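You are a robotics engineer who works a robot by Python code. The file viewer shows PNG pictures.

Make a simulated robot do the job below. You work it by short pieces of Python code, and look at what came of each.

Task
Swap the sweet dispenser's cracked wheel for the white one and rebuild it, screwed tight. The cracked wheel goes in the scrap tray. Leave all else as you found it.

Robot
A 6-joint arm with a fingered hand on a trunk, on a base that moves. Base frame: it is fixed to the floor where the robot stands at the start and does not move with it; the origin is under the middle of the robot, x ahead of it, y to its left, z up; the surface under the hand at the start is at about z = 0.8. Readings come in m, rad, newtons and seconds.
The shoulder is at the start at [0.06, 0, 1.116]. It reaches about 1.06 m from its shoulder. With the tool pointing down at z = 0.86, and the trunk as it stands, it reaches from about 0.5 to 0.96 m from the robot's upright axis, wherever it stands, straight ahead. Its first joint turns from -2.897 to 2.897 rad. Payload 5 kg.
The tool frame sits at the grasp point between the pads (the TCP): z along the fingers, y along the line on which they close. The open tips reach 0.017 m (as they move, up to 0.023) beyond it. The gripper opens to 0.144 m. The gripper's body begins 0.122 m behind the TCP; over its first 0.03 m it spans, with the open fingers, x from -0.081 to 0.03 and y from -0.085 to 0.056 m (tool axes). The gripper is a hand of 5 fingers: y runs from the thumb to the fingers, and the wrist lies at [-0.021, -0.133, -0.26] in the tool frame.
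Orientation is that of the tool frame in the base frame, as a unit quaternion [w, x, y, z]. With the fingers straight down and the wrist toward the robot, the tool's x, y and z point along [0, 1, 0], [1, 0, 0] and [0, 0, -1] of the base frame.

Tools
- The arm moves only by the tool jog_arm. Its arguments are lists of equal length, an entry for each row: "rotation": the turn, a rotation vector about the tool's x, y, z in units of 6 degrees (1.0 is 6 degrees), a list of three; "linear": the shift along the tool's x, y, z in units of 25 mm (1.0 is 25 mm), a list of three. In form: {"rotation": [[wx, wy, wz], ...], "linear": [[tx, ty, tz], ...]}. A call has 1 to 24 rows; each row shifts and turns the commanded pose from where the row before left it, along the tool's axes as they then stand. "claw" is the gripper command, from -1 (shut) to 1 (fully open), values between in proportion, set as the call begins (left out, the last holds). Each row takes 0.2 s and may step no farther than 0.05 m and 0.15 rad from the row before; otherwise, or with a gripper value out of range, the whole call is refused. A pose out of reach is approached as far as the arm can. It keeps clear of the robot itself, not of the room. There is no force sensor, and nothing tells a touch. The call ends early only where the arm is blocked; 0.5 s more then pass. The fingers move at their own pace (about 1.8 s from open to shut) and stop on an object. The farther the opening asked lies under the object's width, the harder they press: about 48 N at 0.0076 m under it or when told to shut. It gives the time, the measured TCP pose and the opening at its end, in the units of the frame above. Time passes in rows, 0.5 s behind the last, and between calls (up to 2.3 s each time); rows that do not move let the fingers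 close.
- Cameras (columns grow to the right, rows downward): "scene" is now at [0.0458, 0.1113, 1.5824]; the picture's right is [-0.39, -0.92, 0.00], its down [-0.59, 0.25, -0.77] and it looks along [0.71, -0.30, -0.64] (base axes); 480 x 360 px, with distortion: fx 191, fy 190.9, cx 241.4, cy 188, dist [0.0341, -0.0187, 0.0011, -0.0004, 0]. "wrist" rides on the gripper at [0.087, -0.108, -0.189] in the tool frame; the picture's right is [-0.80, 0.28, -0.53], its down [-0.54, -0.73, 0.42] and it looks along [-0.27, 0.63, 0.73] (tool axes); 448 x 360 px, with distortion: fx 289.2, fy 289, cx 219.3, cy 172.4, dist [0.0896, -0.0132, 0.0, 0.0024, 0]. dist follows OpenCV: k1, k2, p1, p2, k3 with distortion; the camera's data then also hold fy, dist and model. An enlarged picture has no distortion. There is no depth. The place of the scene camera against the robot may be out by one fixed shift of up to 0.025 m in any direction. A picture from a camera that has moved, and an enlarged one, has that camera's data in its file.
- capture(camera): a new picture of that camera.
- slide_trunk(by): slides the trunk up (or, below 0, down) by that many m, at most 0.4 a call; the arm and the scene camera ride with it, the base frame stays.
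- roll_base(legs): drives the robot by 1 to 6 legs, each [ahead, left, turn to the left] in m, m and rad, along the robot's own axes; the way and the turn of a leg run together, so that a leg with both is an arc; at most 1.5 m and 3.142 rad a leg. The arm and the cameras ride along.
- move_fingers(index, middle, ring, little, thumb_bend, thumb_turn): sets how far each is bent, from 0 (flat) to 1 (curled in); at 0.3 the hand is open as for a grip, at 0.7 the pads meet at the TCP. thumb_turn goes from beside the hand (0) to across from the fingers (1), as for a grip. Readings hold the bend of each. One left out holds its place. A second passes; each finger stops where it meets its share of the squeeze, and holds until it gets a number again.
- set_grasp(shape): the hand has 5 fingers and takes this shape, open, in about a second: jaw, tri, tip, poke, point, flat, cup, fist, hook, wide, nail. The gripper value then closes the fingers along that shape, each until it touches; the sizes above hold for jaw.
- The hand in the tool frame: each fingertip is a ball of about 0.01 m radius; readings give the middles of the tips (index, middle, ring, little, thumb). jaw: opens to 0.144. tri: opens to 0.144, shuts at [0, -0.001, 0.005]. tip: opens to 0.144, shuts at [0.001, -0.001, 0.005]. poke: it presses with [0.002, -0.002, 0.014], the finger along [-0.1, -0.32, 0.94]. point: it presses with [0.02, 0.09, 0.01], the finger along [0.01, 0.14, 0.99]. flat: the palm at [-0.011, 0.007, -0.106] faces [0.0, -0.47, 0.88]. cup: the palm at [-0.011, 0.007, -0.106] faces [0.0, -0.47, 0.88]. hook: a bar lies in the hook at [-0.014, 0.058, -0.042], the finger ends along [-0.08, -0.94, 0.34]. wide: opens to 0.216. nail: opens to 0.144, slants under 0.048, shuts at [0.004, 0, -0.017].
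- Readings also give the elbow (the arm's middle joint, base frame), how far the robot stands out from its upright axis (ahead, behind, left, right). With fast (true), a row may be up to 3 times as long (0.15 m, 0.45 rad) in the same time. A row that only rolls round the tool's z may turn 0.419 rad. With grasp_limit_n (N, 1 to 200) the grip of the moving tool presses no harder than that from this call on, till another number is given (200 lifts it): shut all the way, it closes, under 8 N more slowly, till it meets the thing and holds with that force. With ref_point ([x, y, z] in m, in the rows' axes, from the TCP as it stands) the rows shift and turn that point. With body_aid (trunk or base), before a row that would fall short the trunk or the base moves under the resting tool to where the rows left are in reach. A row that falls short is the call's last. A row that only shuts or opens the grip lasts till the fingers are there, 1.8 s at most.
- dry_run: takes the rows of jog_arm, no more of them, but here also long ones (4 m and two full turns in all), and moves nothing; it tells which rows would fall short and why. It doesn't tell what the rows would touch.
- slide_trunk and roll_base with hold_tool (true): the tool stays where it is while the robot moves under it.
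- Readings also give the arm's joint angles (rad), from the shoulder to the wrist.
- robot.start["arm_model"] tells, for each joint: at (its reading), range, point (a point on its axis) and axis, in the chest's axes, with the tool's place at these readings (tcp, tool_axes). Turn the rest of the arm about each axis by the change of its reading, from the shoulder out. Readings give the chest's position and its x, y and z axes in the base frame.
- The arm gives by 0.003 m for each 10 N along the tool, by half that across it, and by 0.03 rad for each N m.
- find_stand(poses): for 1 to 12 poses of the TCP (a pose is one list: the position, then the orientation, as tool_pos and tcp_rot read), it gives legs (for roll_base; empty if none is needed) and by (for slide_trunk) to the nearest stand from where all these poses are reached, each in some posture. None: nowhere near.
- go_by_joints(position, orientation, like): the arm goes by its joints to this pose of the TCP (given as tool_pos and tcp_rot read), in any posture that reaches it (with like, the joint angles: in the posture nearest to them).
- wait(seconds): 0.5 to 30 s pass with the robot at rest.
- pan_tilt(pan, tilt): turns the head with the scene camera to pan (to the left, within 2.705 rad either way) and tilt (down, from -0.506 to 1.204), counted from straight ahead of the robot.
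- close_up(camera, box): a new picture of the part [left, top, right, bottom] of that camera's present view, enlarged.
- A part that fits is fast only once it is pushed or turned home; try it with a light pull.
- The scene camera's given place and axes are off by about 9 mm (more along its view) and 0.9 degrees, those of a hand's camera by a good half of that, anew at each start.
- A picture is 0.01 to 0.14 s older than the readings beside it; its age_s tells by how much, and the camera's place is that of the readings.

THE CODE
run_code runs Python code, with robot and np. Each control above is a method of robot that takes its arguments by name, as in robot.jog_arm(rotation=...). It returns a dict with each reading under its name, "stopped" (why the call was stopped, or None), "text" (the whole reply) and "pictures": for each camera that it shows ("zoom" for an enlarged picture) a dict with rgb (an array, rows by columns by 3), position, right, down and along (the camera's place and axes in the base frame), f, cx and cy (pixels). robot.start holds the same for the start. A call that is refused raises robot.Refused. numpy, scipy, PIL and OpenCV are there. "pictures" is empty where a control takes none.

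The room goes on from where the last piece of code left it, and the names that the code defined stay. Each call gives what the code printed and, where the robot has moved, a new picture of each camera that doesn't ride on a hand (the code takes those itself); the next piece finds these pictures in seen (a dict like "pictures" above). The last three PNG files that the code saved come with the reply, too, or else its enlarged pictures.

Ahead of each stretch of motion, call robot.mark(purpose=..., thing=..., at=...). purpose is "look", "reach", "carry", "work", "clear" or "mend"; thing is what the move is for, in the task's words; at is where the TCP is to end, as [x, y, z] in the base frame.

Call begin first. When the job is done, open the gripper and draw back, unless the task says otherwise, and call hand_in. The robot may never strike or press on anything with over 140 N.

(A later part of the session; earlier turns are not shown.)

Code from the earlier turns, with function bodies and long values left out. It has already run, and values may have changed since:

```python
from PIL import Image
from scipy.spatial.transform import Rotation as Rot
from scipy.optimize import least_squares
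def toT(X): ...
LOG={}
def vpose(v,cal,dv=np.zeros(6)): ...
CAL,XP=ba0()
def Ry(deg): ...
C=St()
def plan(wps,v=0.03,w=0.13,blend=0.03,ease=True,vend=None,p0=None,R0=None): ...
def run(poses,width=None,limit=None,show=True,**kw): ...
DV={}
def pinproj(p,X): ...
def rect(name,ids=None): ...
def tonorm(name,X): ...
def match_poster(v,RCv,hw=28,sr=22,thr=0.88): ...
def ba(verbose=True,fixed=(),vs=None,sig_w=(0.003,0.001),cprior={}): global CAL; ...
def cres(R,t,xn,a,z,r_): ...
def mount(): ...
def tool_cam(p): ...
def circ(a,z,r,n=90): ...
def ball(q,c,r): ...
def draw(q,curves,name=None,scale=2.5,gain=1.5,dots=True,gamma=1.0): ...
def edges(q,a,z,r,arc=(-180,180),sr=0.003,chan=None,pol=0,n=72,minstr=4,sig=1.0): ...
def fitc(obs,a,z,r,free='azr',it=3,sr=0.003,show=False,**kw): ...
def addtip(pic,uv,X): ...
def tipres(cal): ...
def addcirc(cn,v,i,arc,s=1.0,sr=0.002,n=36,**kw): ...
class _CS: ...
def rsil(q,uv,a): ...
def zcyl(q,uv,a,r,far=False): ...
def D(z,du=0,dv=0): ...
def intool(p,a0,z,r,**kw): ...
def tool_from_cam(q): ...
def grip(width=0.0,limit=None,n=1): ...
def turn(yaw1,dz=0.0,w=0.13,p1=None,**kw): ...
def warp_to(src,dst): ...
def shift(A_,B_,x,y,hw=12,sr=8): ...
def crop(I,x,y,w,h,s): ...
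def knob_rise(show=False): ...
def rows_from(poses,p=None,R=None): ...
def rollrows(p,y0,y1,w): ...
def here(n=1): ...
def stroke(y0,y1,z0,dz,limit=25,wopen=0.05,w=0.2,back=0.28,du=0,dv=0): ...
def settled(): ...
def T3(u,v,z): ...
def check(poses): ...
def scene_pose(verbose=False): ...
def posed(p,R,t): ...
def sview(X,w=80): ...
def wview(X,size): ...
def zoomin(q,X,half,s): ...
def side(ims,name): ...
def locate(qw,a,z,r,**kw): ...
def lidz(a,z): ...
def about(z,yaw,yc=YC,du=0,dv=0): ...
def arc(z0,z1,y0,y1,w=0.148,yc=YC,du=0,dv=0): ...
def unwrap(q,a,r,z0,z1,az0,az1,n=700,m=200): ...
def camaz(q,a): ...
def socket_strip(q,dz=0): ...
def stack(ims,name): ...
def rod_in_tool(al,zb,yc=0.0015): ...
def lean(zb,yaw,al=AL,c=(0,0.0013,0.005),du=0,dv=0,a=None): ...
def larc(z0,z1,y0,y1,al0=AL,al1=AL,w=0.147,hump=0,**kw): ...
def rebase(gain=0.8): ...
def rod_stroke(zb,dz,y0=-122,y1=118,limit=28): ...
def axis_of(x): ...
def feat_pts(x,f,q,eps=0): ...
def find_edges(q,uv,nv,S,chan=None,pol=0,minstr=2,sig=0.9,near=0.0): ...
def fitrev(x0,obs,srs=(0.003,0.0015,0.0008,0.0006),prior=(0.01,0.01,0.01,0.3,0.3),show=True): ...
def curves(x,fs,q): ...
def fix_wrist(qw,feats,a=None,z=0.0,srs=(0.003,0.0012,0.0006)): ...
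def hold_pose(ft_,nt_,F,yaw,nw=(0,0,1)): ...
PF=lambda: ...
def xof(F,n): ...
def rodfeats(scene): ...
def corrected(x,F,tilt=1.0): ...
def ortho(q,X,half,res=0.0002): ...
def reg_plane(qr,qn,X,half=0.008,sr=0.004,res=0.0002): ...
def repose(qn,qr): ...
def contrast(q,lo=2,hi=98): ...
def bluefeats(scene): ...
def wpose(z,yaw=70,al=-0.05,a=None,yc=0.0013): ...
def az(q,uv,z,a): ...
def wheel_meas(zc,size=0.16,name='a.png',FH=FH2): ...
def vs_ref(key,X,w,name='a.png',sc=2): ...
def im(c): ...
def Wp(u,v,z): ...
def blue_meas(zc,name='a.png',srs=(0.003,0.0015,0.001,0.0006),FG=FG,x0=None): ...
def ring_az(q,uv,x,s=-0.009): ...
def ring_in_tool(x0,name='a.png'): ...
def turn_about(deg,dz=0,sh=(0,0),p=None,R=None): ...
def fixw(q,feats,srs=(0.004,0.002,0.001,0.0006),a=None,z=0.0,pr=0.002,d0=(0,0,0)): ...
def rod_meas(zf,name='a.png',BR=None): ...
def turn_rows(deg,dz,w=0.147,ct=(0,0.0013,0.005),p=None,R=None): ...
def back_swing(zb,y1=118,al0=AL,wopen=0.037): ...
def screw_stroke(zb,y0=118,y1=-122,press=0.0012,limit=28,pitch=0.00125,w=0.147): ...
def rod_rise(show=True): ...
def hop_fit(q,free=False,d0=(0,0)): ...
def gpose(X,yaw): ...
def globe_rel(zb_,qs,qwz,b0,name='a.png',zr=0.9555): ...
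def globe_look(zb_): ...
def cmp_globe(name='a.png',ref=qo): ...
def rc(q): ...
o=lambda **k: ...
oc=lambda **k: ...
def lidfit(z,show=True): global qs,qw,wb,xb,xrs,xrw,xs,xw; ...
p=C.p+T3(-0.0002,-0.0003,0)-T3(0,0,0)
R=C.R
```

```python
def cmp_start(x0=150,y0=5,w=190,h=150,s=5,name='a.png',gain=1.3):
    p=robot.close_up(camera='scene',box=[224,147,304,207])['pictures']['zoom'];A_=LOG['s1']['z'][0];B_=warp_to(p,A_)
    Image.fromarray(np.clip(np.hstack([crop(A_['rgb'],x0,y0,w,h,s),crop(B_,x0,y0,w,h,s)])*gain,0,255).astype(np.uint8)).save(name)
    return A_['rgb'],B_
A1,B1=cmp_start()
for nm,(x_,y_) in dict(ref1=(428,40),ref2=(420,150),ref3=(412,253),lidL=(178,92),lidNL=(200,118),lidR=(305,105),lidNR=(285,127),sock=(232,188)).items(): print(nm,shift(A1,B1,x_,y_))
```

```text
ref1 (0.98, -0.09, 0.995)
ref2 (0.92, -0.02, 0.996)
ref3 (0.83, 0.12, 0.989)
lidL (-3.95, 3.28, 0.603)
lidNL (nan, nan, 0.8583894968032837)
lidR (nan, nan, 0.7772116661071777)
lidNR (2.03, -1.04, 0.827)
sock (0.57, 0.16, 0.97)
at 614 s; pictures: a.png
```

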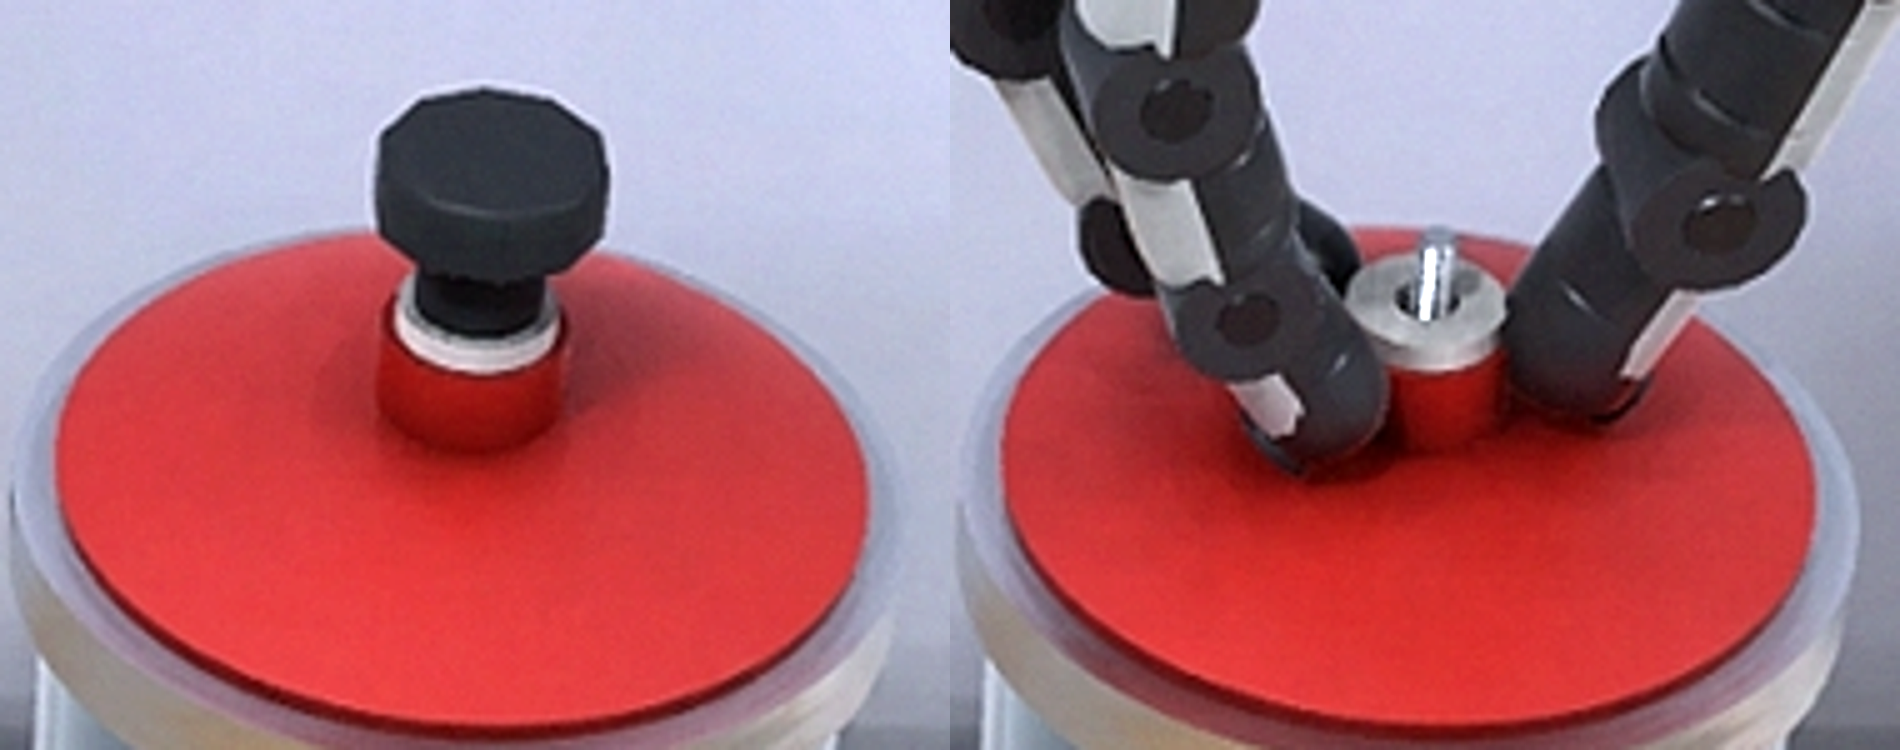

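```python
robot.mark(purpose='clear',thing="dispenser's lid with its washer",at=[float(a) for a in D(1.13)])
run(here()+plan([(D(1.128,-0.001,0.001),Ry(90))],v=0.015),width=0.048)
A1,B1=cmp_start(name='b.png')
KN0=T3(0.6200,0.3385,0.825); Rk=Ry(70)
robot.mark(purpose='reach',thing="dispenser's knob",at=[float(a) for a in np.r_[KN0[:2],0.8236]])
pk=KN0-Rk@np.array([0,0.0005,0])
P=plan([(T3(0.76,0.26,1.135),Ry(83)),(np.r_[pk[:2],0.94],Ry(71)),(np.r_[pk[:2],0.853],Rk)],v=0.035,blend=0.06)
check(P)
run(P)
scene_pose()
qw=wview(KN0,0.09); qs=sview(KN0,40)
kall=[('c',0,0.016,(-180,180),dict(step=10)),('c',-0.0085,0.016,(-90,90),dict(step=10)),('c',-0.024,0.009,(-90,90),dict(step=10))]
pt,Rr=settled()
side([draw(qs,curves(xof(KN0,[0,0,1]),kall,qs),scale=2),draw(qw,curves(xof(KN0,[0,0,1]),kall,qw),scale=2,gain=2,gamma=0.8)],'a.png')
```

```text
t 616.6 cmdT [0.8769 0.1913 1.128 ] yaw 90.0 err mm(T) [ 2.6 -1.5  2.2] rot mrad(T) [-1.2  5.9  2.3] w 0.0506 bend [0.56, 0.57, 0.95, 0.96, 0.55, 1.0] q [0.07, 0.668, 0.0, 0.942, 0.019, 1.927, -2.271] chestz 1.1154
rows 15 ik err 0.0000 lo [-0.28  0.05  0.    1.08  0.06  0.6  -2.33] hi [ 0.06  0.59  0.    2.36  1.23  1.84 -1.91]
t 620.7 cmdT [0.6198 0.338  0.853 ] yaw 70.0 err mm(T) [0.  0.2 0.8] rot mrad(T) [-2.1  3.9  0.2] w 0.0506 bend [0.56, 0.57, 0.95, 0.96, 0.55, 1.0] q [-0.283, 0.255, 0.0, 2.353, 1.211, 0.599, -2.313] chestz 1.1157
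settled err mm [-0.6  0.1  1.1] mrad [-1.2  2.9 -1.4]
at 621 s; pictures: scene, b.png, a.png
```

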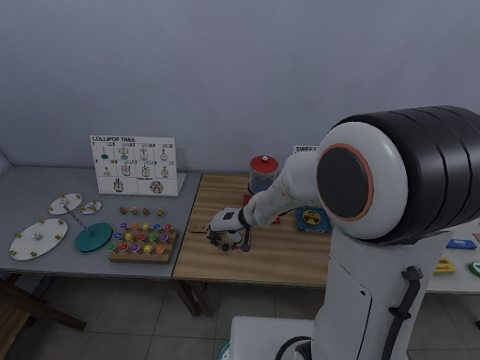

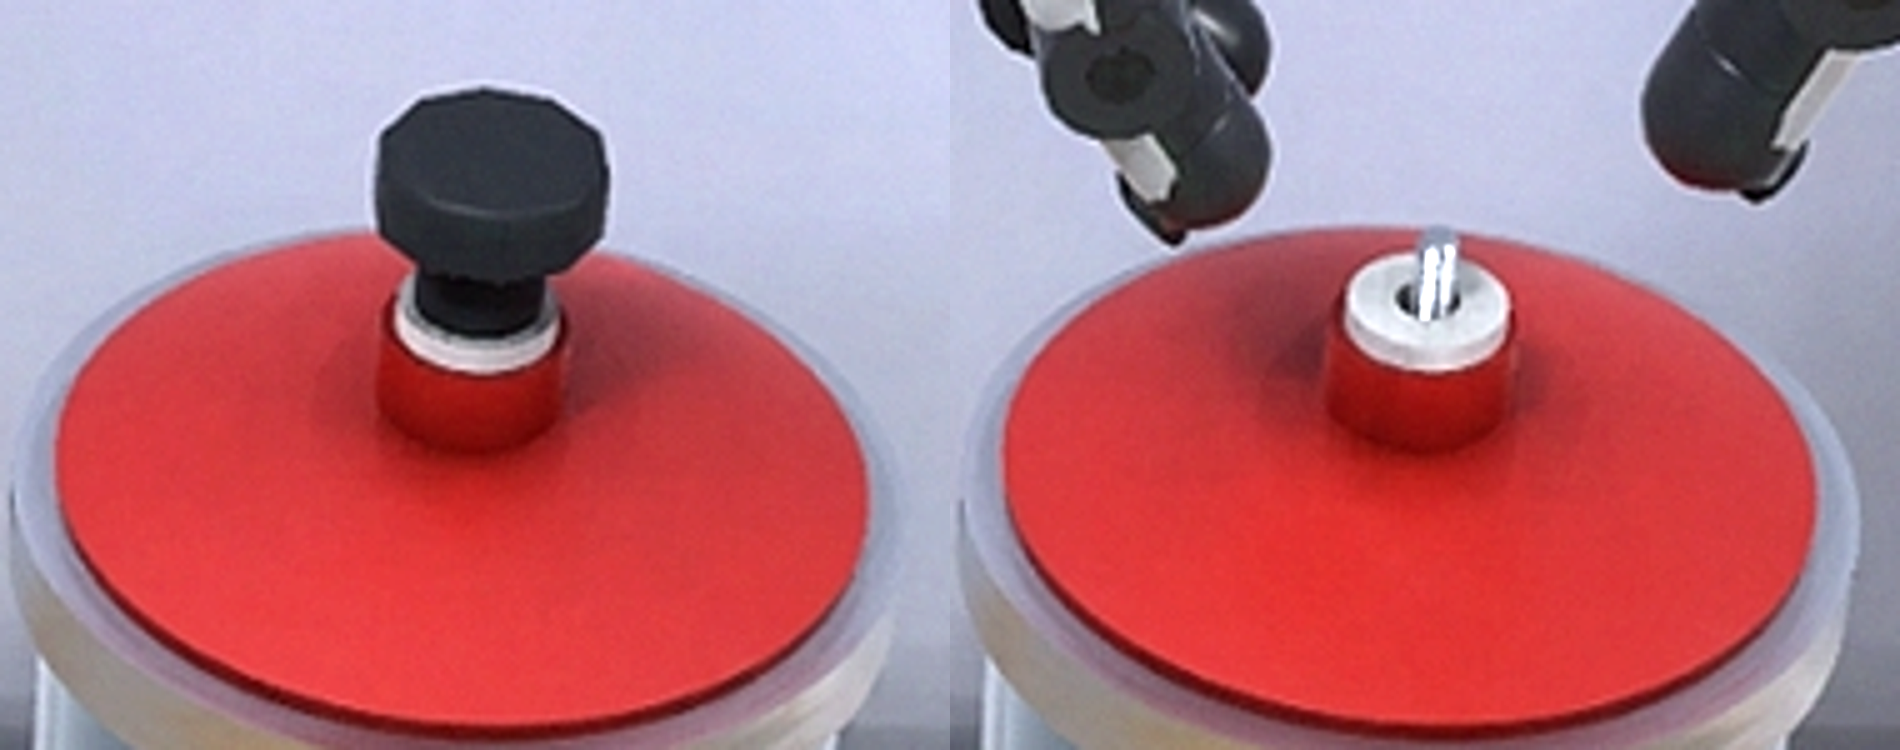

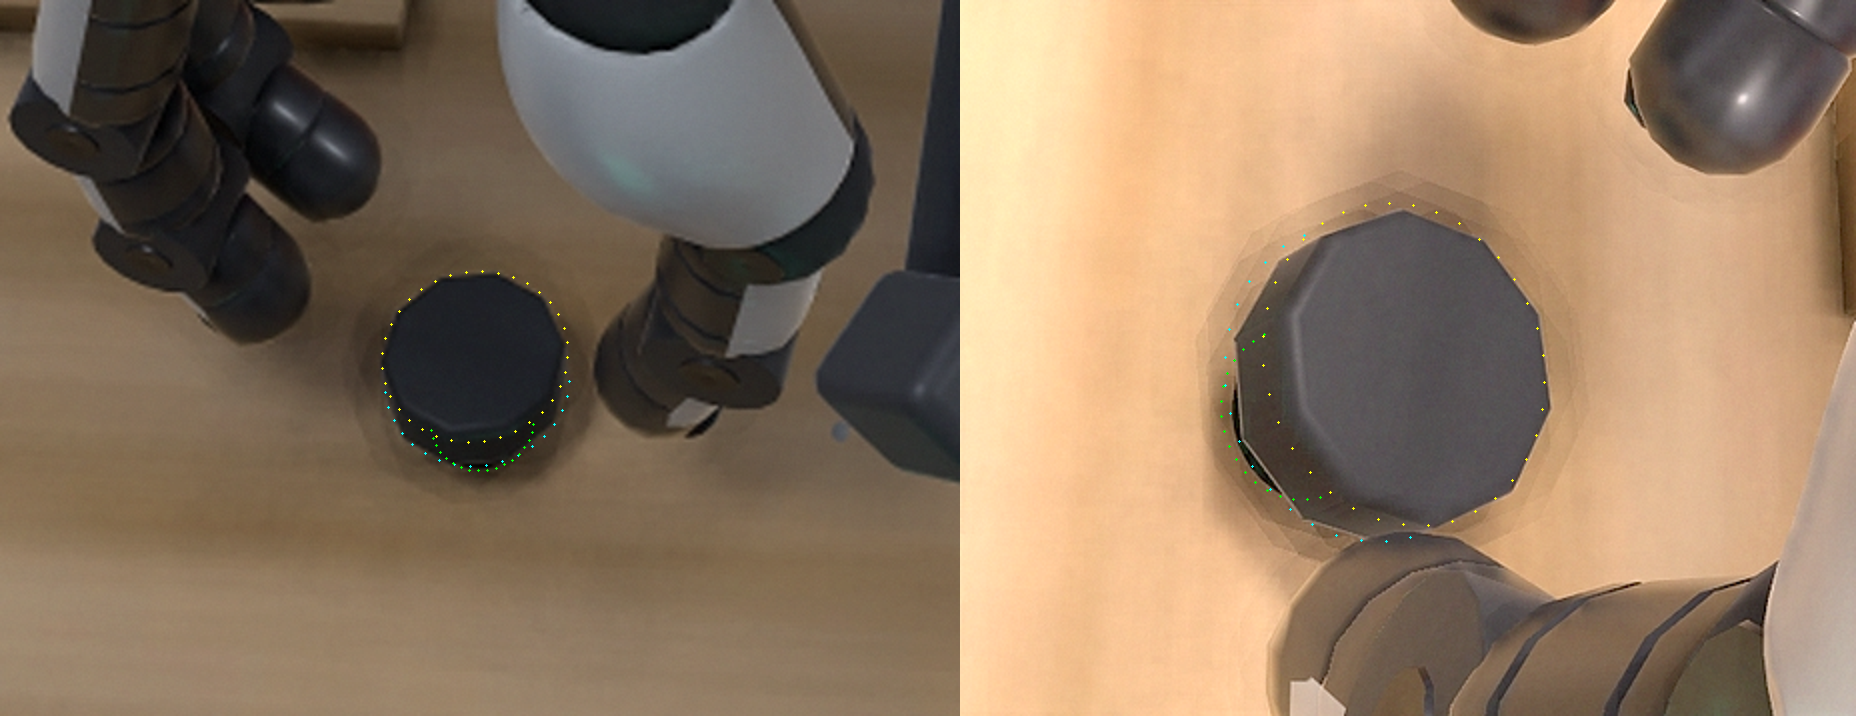

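```python
qk_s,qk_w=qs,qw
tg=np.r_[(KN0+T3(0.0005,-0.0004,0)-T3(0,0,0)-Rk@np.array([0,0.0003,0]))[:2],0.8228]
run(plan([(tg,Rk)],v=0.01))
run(here(2),width=0.0,limit=22)
qw=wview(KN0,0.09); qs=sview(KN0,40)
pt,Rr=settled(); print(C.last['fingertips'])
side([draw(qs,curves(xof(KN0,[0,0,1]),kall,qs),scale=2),draw(qw,curves(xof(KN0,[0,0,1]),kall,qw),scale=2,gain=1.7,gamma=0.8)],'a.png')
```

```text
t 621.9 cmdT [0.6204 0.3378 0.8228] yaw 70.0 err mm(T) [ 0.7 -1.   1.8] rot mrad(T) [-2.2  5.9  0.2] w 0.0506 bend [0.56, 0.57, 0.95, 0.96, 0.55, 1.0] q [-0.279, 0.339, 0.0, 2.346, 1.349, 0.588, -2.468] chestz 1.1156
t 623.8 cmdT [0.6204 0.3378 0.8228] yaw 70.0 err mm(T) [ 0.1 -0.4  1.3] rot mrad(T) [-2.1  3.9  0.2] w 0.0226 bend [0.65, 0.65, 0.97, 0.98, 0.62, 1.0] q [-0.279, 0.337, 0.0, 2.347, 1.351, 0.588, -2.47] chestz 1.1157
settled err mm [ 0.6 -0.8  1.3] mrad [-1.6  1.1 -0.4]
[[0.0135, 0.019, 0.0042], [-0.0118, 0.0183, 0.0067], [-0.0349, -0.0103, -0.082], [-0.0507, -0.0107, -0.0916], [-0.0009, -0.0248, 0.004]]
at 624 s; pictures: scene, a.png
```

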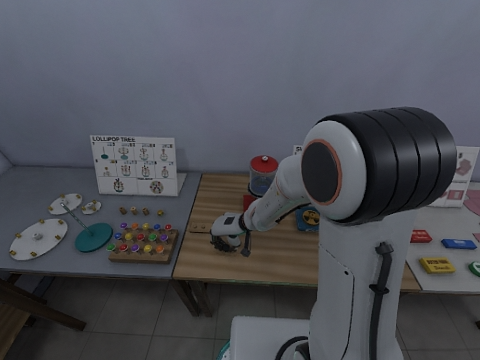

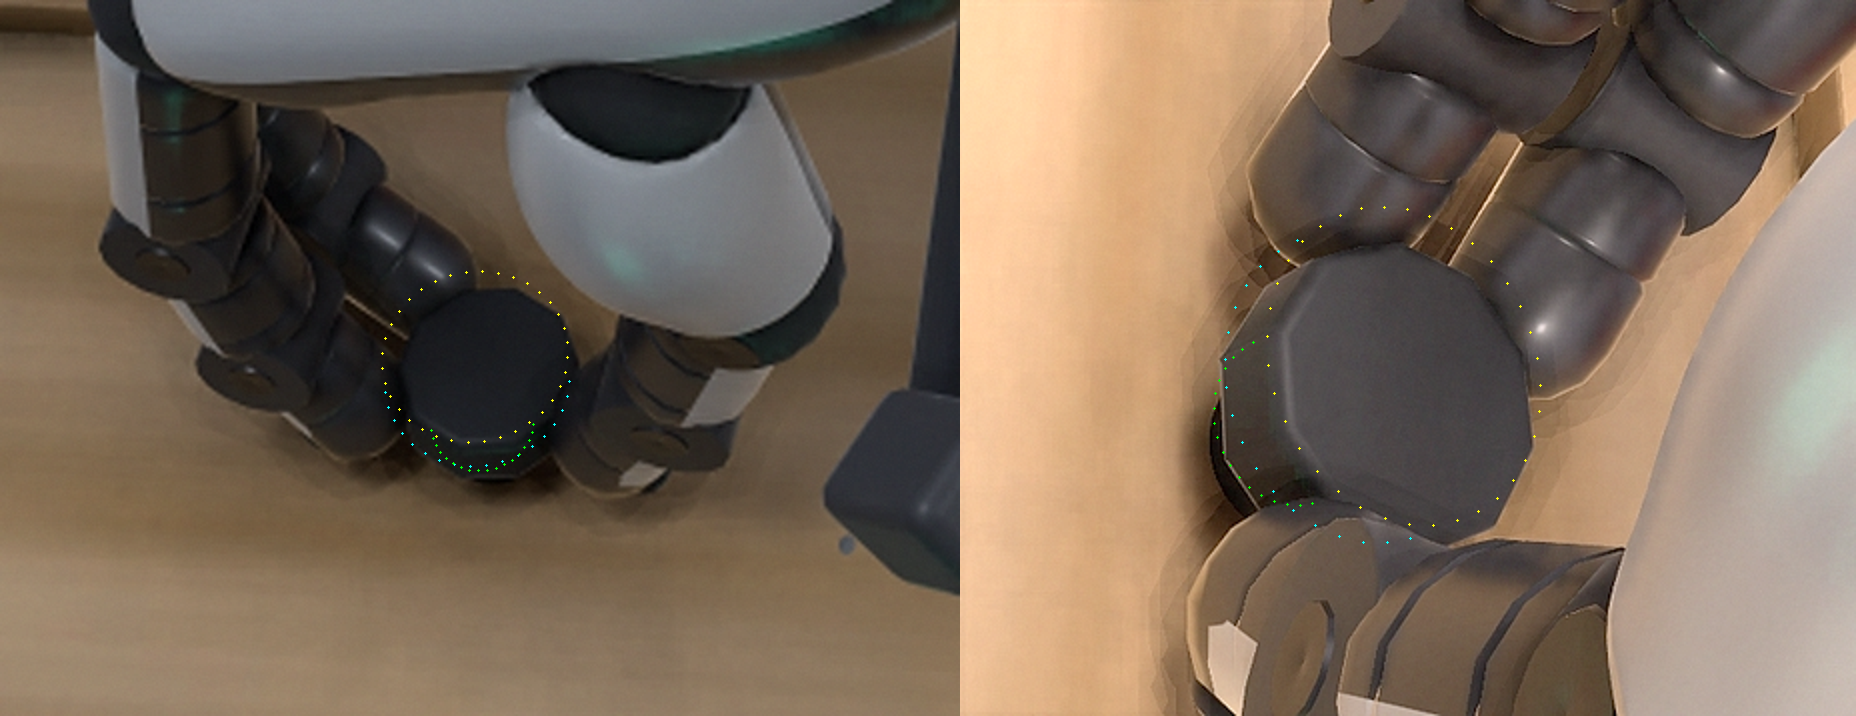

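```python
robot.mark(purpose='carry',thing="dispenser's knob",at=[float(a) for a in D(1.1225)])
Rg=Ry(96); tg=D(1.135)-Rg@np.array([0,-0.001,0])
P=[(C.p+[0,0,0.004],C.R)]
P+=plan([(np.r_[C.p[:2],0.93],Ry(73)),(T3(0.745,0.265,1.15),Ry(87)),(np.r_[tg[:2],1.15],Rg),(tg,Rg)],v=0.032,blend=0.05,p0=P[0][0],R0=P[0][1])
check(P); print([np.round(toT(p),3).tolist() for p,R in P[-8:]])
run(P)
scene_pose()
qs=sview(D(1.115),18); qw=wview(D(1.115),0.085)
pt,Rr=settled(); print(C.last['fingertips'])
xk=xof(C.p+C.R@np.array([0,-0.001,-0.0014]),[0,0,1])
side([draw(qs,curves(xk,kall,qs),scale=2,gain=2,gamma=0.8),draw(qw,curves(xk,kall,qw),scale=2,gain=1.7,gamma=0.8)],'a.png')
```

```text
rows 19 ik err 0.0000 lo [-0.28  0.07  0.    0.81 -0.07  0.59 -2.46] hi [ 0.06  0.73  0.    2.35  1.35  2.09 -1.96]
[[0.731, 0.273, 1.123], [0.751, 0.262, 1.14], [0.774, 0.249, 1.149], [0.802, 0.234, 1.15], [0.83, 0.218, 1.15], [0.857, 0.203, 1.15], [0.877, 0.191, 1.146], [0.878, 0.191, 1.135]]
t 628.1 cmdT [0.8778 0.1913 1.135 ] yaw 96.0 err mm(T) [ 3.1 -1.9  2.7] rot mrad(T) [-2.   7.7  1.2] w 0.0217 bend [0.65, 0.66, 1.0, 1.0, 0.62, 1.0] q [0.065, 0.742, 0.0, 0.808, -0.07, 2.087, -2.398] chestz 1.1159
settled err mm [ 2.5 -1.6  1.5] mrad [-1.9  5.9 -1. ]
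[[0.012, 0.018, 0.006], [-0.0128, 0.019, 0.0049], [-0.0347, -0.0057, -0.0928], [-0.0519, -0.0078, -0.0996], [0.0002, -0.0235, 0.0035]]
at 628 s; pictures: scene, a.png
```

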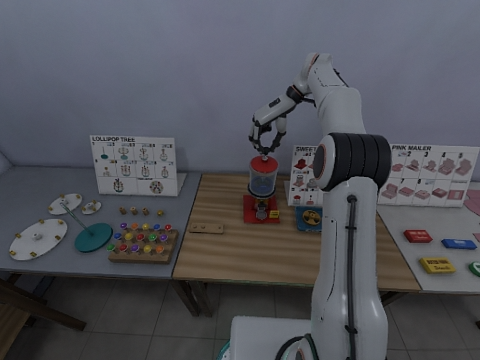

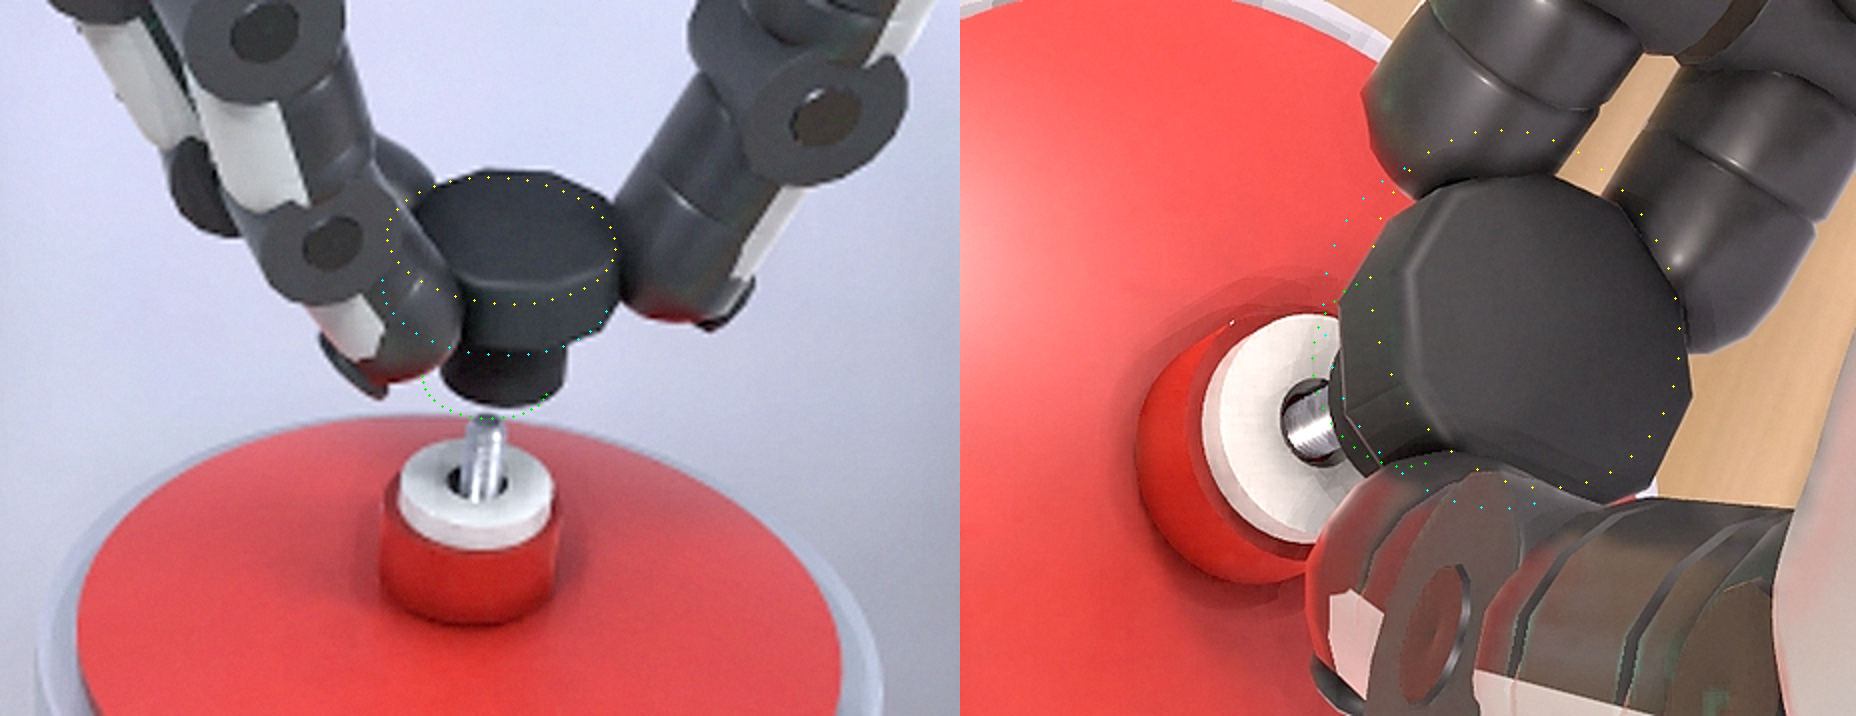

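```python
from scipy.spatial import ConvexHull
def kverts(x,ph,g):
    Rm=Rot.from_rotvec([x[3],x[4],0]).as_matrix();t=ph+np.arange(10)*np.pi/5;tc=np.arange(48)*np.pi/24
    ring=lambda s,r,t:x[:3]+np.c_[r*np.cos(t),r*np.sin(t),np.full(len(t),s)]@Rm.T
    r0,r1,c,hb,rs_,hf=g
    return np.vstack([ring(0,r0,t),ring(-c,r1,t),ring(-hb,r1,t)]),np.vstack([ring(-hb,rs_,tc),ring(-hf,rs_,tc)])
def khulls(q,x,ph,g): return [ConvexHull(pinproj(q,V)) for V in kverts(x,ph,g)]
def ksd(H,P): return np.min([(P@h_.equations[:,:2].T+h_.equations[:,2]).max(1) for h_ in H],0)
def ksamples(H,step=3):
    U=[];N=[]
    for k,h_ in enumerate(H):
        V=h_.points[h_.vertices];acc=0
        for a,b in zip(V,np.roll(V,-1,0)):
            L=np.linalg.norm(b-a);d=(b-a)/L;n=np.array([d[1],-d[0]])
            while acc<L: U.append(a+d*acc);N.append(n);acc+=step
            acc-=L
    U=np.array(U);N=np.array(N);ok=ksd(H,U)>-0.3
    return U[ok],N[ok]
def kfit(x0,ph0,g0,pics,fitg=False,prior=(0.01,0.01,0.01,0.3,0.3),srs=(0.002,0.0012,0.0007,0.0005),minstr=4,show=True,gp=(0.0003,0.002,0.002,0.004,0.002,0.00003)):
    y0=np.r_[x0,ph0,g0];y=y0.copy();pr_=np.r_[prior,0.5,np.array(gp) if fitg else np.full(6,1e-6)]
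    for sr in srs:
        E=[]
        for q in pics:
            S=max(sr*q['f']/np.linalg.norm(y[:3]-q['position']),1.5);U,N=ksamples(khulls(q,y[:5],y[5],y[6:]))
            e=find_edges(q,U,N,S,chan=(1,0,0),pol=1,minstr=minstr);E.append(e[np.isfinite(e[:,0])])
        res=lambda y:[ksd(khulls(q,y[:5],y[5],y[6:]),e) for q,e in zip(pics,E)]
        s=least_squares(lambda y:np.r_[np.concatenate(res(y)),0.5*(y-y0)/pr_*1.0],y,loss='cauchy',f_scale=0.5,x_scale=np.minimum(np.r_[[.001]*3,.02,.02,.05,[.001]*6],pr_*5));y=s.x
        if not fitg: y[6:]=g0
    sd=0.4*np.sqrt(np.diag(np.linalg.inv(s.jac.T@s.jac)))
    if show: print('top',toT(y[:3]),'foot',toT(y[:3]-y[11]*axis_of(y[:5])),'axis',toT(axis_of(y[:5])),'ph %.1f'%np.degrees(y[5]),'sd',np.round(sd[:5]*1e3,1),'g',np.round(y[6:]*1e3,2),[(len(r),round(float(np.median(np.abs(r))),2)) for r in res(y)])
    return y
def kdraw(q,y,**k):
    Hh,St=kverts(y[:5],y[5],y[6:]);seg=lambda V:np.vstack([np.linspace(a,b,5)[:-1] for a,b in zip(V,np.roll(V,-1,0))])
    return draw(q,[seg(Hh[:10]),seg(Hh[10:20]),seg(Hh[20:]),St[48:]],scale=2,gain=1.8,gamma=0.8)
best=None
g0=np.array([0.0145,0.0157,0.0012,0.011,0.009,0.024])
for ph in np.radians([0,9,18,27]):
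    y=kfit(xof(KN0,[0,0,1]),ph,g0,[qk_w,qk_s],fitg=True,prior=(0.01,0.01,0.0001,0.0003,0.0003),gp=(0.001,0.002,0.002,0.004,0.002,0.00003))
    globals()['yk%d'%round(np.degrees(ph))]=y
side([kdraw(qk_s,yk9),kdraw(qk_w,yk9)],'a.png')
```

```text
top [0.6217 0.3388 0.825 ] foot [0.6217 0.3388 0.801 ] axis [0. 0. 1.] ph 4.0 sd [0.2 0.  0.1 0.2 0.2] g [15.02 15.95  1.56 10.78  9.56 24.  ] [(161, 0.15), (57, 0.57)]
top [0.6217 0.3388 0.825 ] foot [0.6217 0.3388 0.801 ] axis [0. 0. 1.] ph 4.0 sd [0.2 0.  0.1 0.2 0.2] g [15.04 15.95  1.53 10.73  9.54 24.  ] [(161, 0.16), (57, 0.56)]
top [0.6217 0.3388 0.825 ] foot [0.6217 0.3388 0.801 ] axis [0. 0. 1.] ph 4.0 sd [0.2 0.  0.1 0.2 0.2] g [15.02 15.95  1.56 10.77  9.56 24.  ] [(161, 0.15), (57, 0.57)]
top [0.6227 0.3393 0.8224] foot [0.6227 0.3393 0.7984] axis [-0.  0.  1.] ph 40.1 sd [0.1 0.  0.2 0.2 0.2] g [15.75 16.13  2.22  9.9   9.31 24.  ] [(161, 0.15), (68, 0.78)]
at 628 s; pictures: a.png
```

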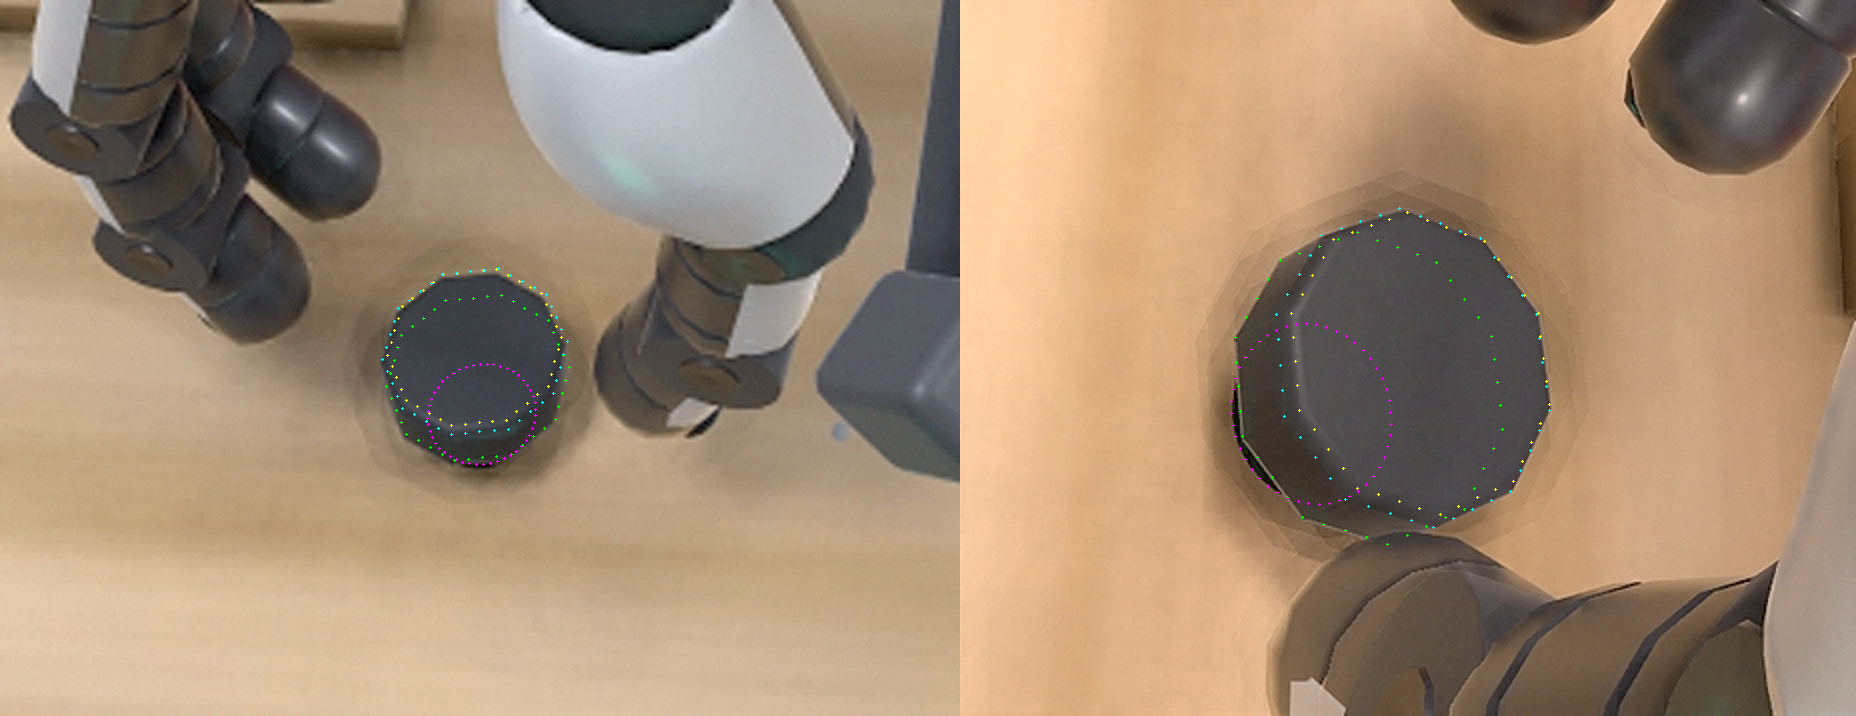

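```python
qstart=posed(LOG['s1']['z'][0],*vpose('s1',CAL,DV['s1']))
g1_=np.array([0.0148,0.0159,0.0012,0.0108,0.009,0.024])
ys=[kfit(xof(D(1.1185),[0,0,1]),np.radians(ph),g1_,[qstart],prior=(0.0002,0.002,0.01,0.0003,0.0003),srs=(0.0015,0.001)) for ph in (0,12,24)]
print()
xk=xof(T3(0.8795,0.1885,1.1375),[0,0,1])
yh=[kfit(xk,np.radians(ph),g1_,[qs,qw],srs=(0.002,0.0012,0.0007,0.0005)) for ph in (6,18,30)]
side([kdraw(qs,yh[2]),kdraw(qw,yh[2])],'a.png')
```

```text
top [0.8779 0.1903 1.1194] foot [0.8779 0.1903 1.0954] axis [ 0. -0.  1.] ph -2.3 sd [0.2 0.1 0.2 0.2 0.2] g [14.8 15.9  1.2 10.8  9.  24. ] [(53, 0.34)]
top [0.8779 0.1903 1.1196] foot [0.8779 0.1903 1.0956] axis [ 0. -0.  1.] ph 15.0 sd [0.2 0.1 0.1 0.2 0.2] g [14.8 15.9  1.2 10.8  9.  24. ] [(54, 0.12)]
top [0.8779 0.1903 1.1196] foot [0.8779 0.1903 1.0956] axis [ 0. -0.  1.] ph 15.0 sd [0.2 0.1 0.1 0.2 0.2] g [14.8 15.9  1.2 10.8  9.  24. ] [(54, 0.12)]

top [0.8806 0.1888 1.1376] foot [0.8801 0.1878 1.1137] axis [0.0222 0.0428 0.9988] ph -8.7 sd [0.  0.1 0.1 5.4 2.7] g [14.8 15.9  1.2 10.8  9.  24. ] [(45, 0.19), (108, 0.34)]
top [0.8806 0.1888 1.1376] foot [0.8801 0.1878 1.1137] axis [0.022  0.0436 0.9988] ph 27.2 sd [0.  0.1 0.1 5.5 2.8] g [14.8 15.9  1.2 10.8  9.  24. ] [(45, 0.19), (107, 0.31)]
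top [0.8806 0.1888 1.1376] foot [0.8801 0.1878 1.1137] axis [0.0223 0.0431 0.9988] ph 27.2 sd [0.  0.1 0.1 5.5 2.8] g [14.8 15.9  1.2 10.8  9.  24. ] [(45, 0.19), (107, 0.31)]
at 628 s; pictures: a.png
```

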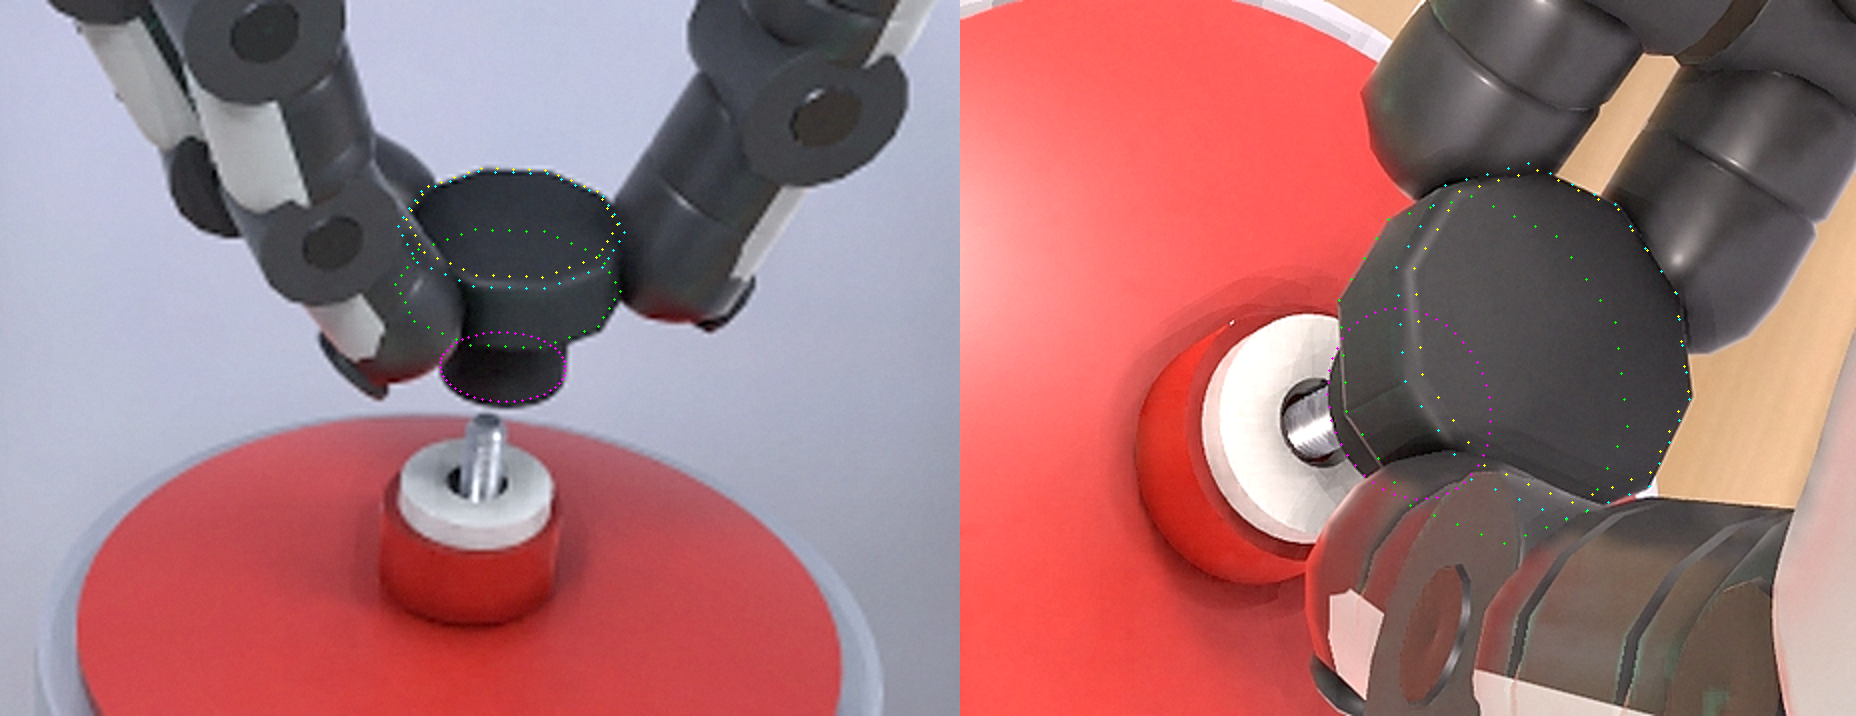

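```python
GK=np.array([0.0148,0.0159,0.0012,0.0108,0.009,0.025])
oo=lambda st=8: dict(minstr=2,step=st)
def washer_s(q): return fitrev(xof(D(1.0947),[0,0,1]),[(q,[('c',0,0.011,[(85,150),(-150,-85)],oo()),('c',-0.004,0.011,(-70,70),oo()),('c',0,0.0044,(-70,70),oo(14))])],srs=(0.001,0.0006,0.0004),prior=(0.01,0.01,0.00003,0.0003,0.0003))
ws=washer_s(qs); WS=ws.copy()
wfw=[('c',0,0.011,(-110,-75),oo(5)),('c',-0.004,0.011,(-65,60),oo(5)),('c',0,0.0044,(-80,60),oo(10))]
def tie(q):
    w_=fitrev(WS,[(q,wfw)],srs=(0.0025,0.0012,0.0006,0.0004),prior=(0.01,0.01,0.00003,0.0003,0.0003))
    d=WS[:3]-w_[:3];ray=WS[:3]-q['position'];ray/=np.linalg.norm(ray);d-=ray*(d@ray)
    q2=dict(q);q2['position']=q['position']+d;print('tie mm',np.round(toT(d)*1e3,1));return q2
qw2=tie(qw)
y=kfit(yh[2][:5],yh[2][5],GK,[qs,qw2],srs=(0.0015,0.0007,0.0005))
y1=kfit(y[:5],y[5],GK,[qs],srs=(0.001,0.0007,0.0005),prior=(0.01,0.01,0.0001,0.3,0.3))
y2=kfit(y[:5],y[5],GK,[qw2],srs=(0.001,0.0007,0.0005),prior=(0.01,0.01,0.0001,0.3,0.3))
print('knob in tool',C.R.T@(y[:3]-C.p))
I1=kdraw(qs,y);I2=kdraw(qw2,y)
side([I1,I2],'a.png')
side([draw(qs,curves(WS,[('c',0,0.011,(-180,180),oo()),('c',0,0.0044,(-180,180),oo(14))],qs)+curves(xof(D(1.105),[0,0,1]),[('c',0,0.003,(-180,180),oo(20))],qs),scale=2),draw(qw2,curves(WS,wfw,qw2),scale=2)],'b.png')
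```

```text
origin [0.8783 0.19   1.0947] axis(T) [-0. -0.  1.] sd mm/mrad [0.1 0.  0.  0.2 0.2] [(18, 0.05), (18, 0.1), (10, 0.24)]
origin [0.879  0.1901 1.0947] axis(T) [-0. -0.  1.] sd mm/mrad [0.  0.  0.  0.2 0.2] [(7, 0.06), (25, 0.06), (12, 0.14)]
tie mm [-0.7  0.  -0.2]
top [0.8795 0.1882 1.138 ] foot [0.8798 0.1879 1.113 ] axis [-0.0101  0.0101  0.9999] ph 27.5 sd [0.  0.  0.  3.5 1.8] g [14.8 15.9  1.2 10.8  9.  25. ] [(79, 0.17), (107, 0.21)]
top [0.8798 0.188  1.1379] foot [0.8797 0.1879 1.1129] axis [0.0038 0.0043 1.    ] ph 28.4 sd [0.1 0.1 0.1 6.3 5.2] g [14.8 15.9  1.2 10.8  9.  25. ] [(79, 0.18)]
top [0.8797 0.1884 1.1376] foot [0.8799 0.1882 1.1126] axis [-0.009   0.0098  0.9999] ph 27.5 sd [0.1 0.1 0.1 3.9 2. ] g [14.8 15.9  1.2 10.8  9.  25. ] [(109, 0.09)]
knob in tool [-0.0014 -0.0032 -0.003 ]
at 628 s; pictures: a.png, b.png
```

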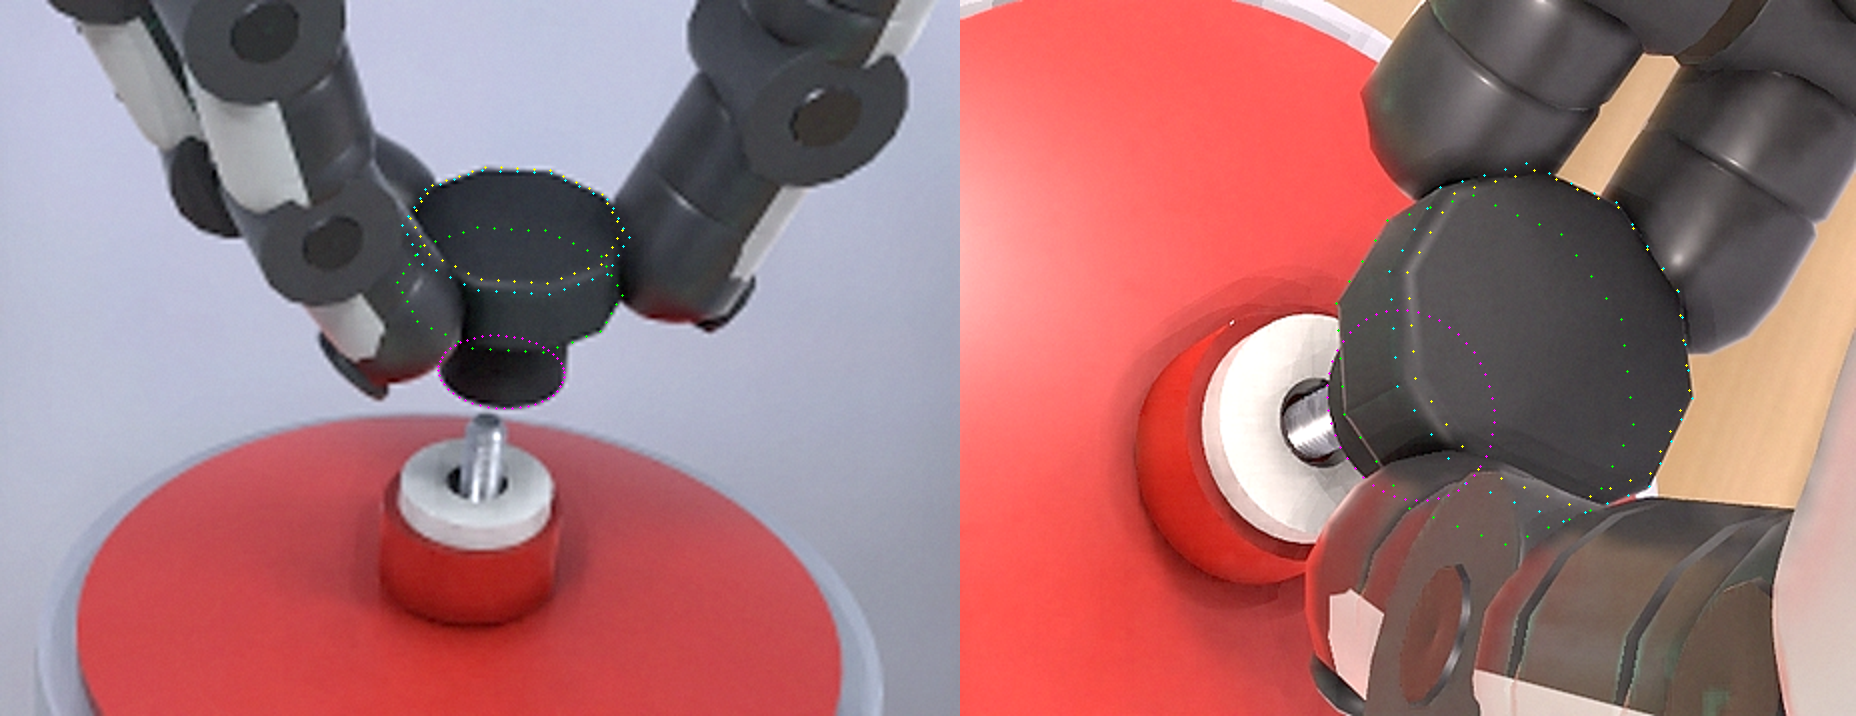

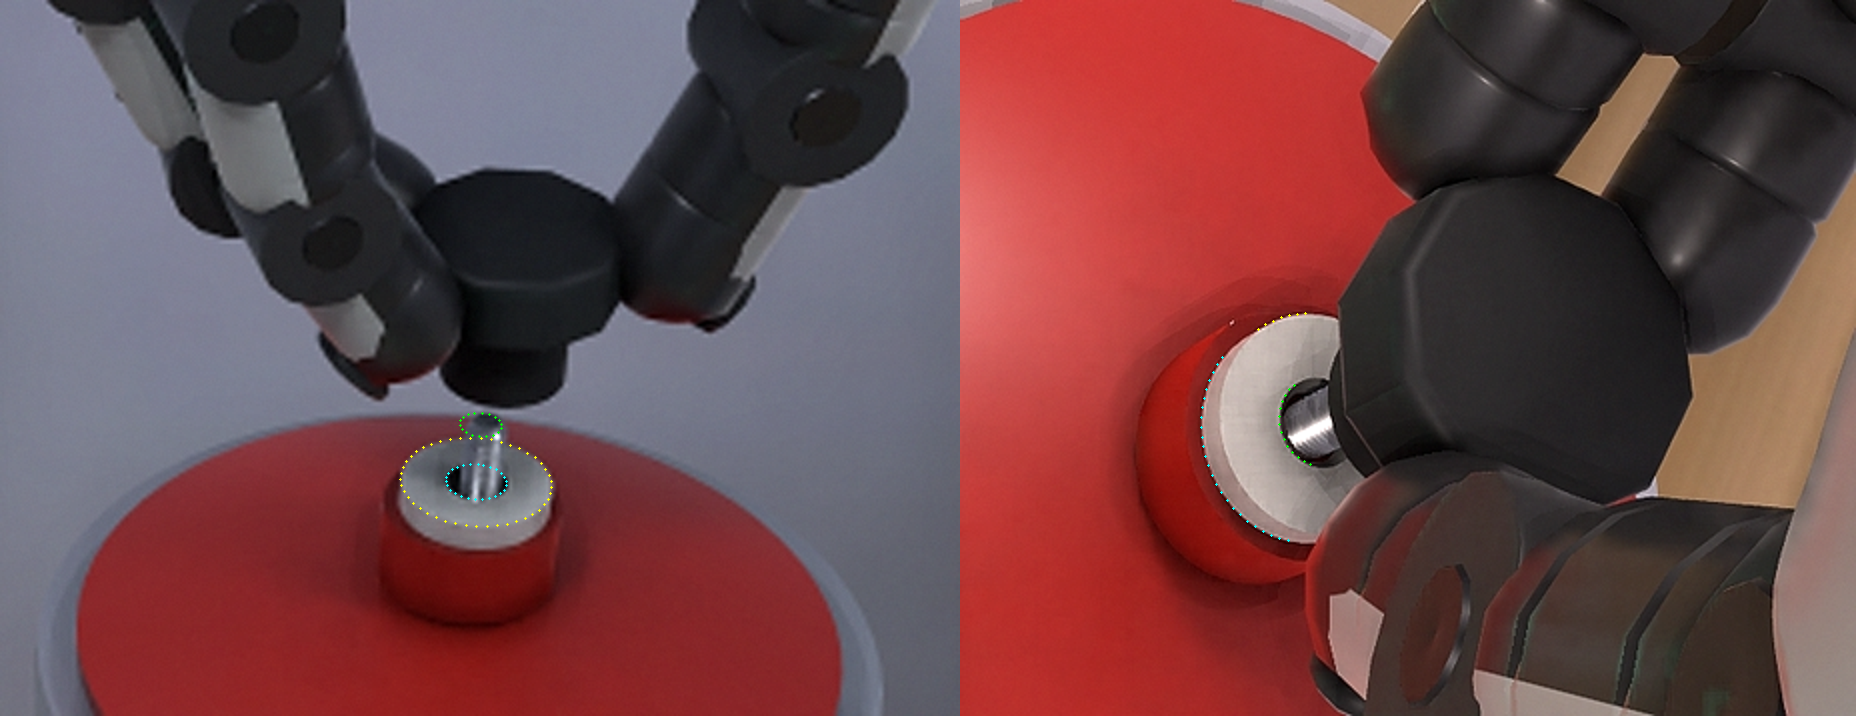

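```python
sfs=[('s',(0.003,0.0065),0.003,1,dict(minstr=1.5,n=8)),('s',(0.003,0.0065),0.003,-1,dict(minstr=1.5,n=8))]
sfw=[('s',(-0.001,0.002),0.003,1,dict(minstr=1.5,n=8)),('s',(-0.001,0.002),0.003,-1,dict(minstr=1.5,n=8))]
q3=sview(D(1.10),13)
st=fitrev(xof(T3(0.878,0.1896,1.0947),[0,0,1]),[(qs,sfs),(qw2,sfw)],srs=(0.0007,0.0005,0.0003),prior=(0.002,0.002,0.00003,0.0003,0.0003))
I1=draw(qs,curves(st,sfs,qs)+[feat_pts(st,('c',0.0103,0.002,(-180,180),oo(30)),qs)],scale=6).crop((1100,1150,1800,1700));I2=draw(qw2,curves(st,sfw,qw2),scale=6).crop((700,950,1400,1500))
side([I1,I2],'a.png')
```

```text
origin [0.8785 0.1901 1.0947] axis(T) [0. 0. 1.] sd mm/mrad [0.  0.  0.  0.2 0.2] [(8, 0.12), (5, 1.12), (8, 0.17), (8, 0.14)]
at 628 s; pictures: a.png
```

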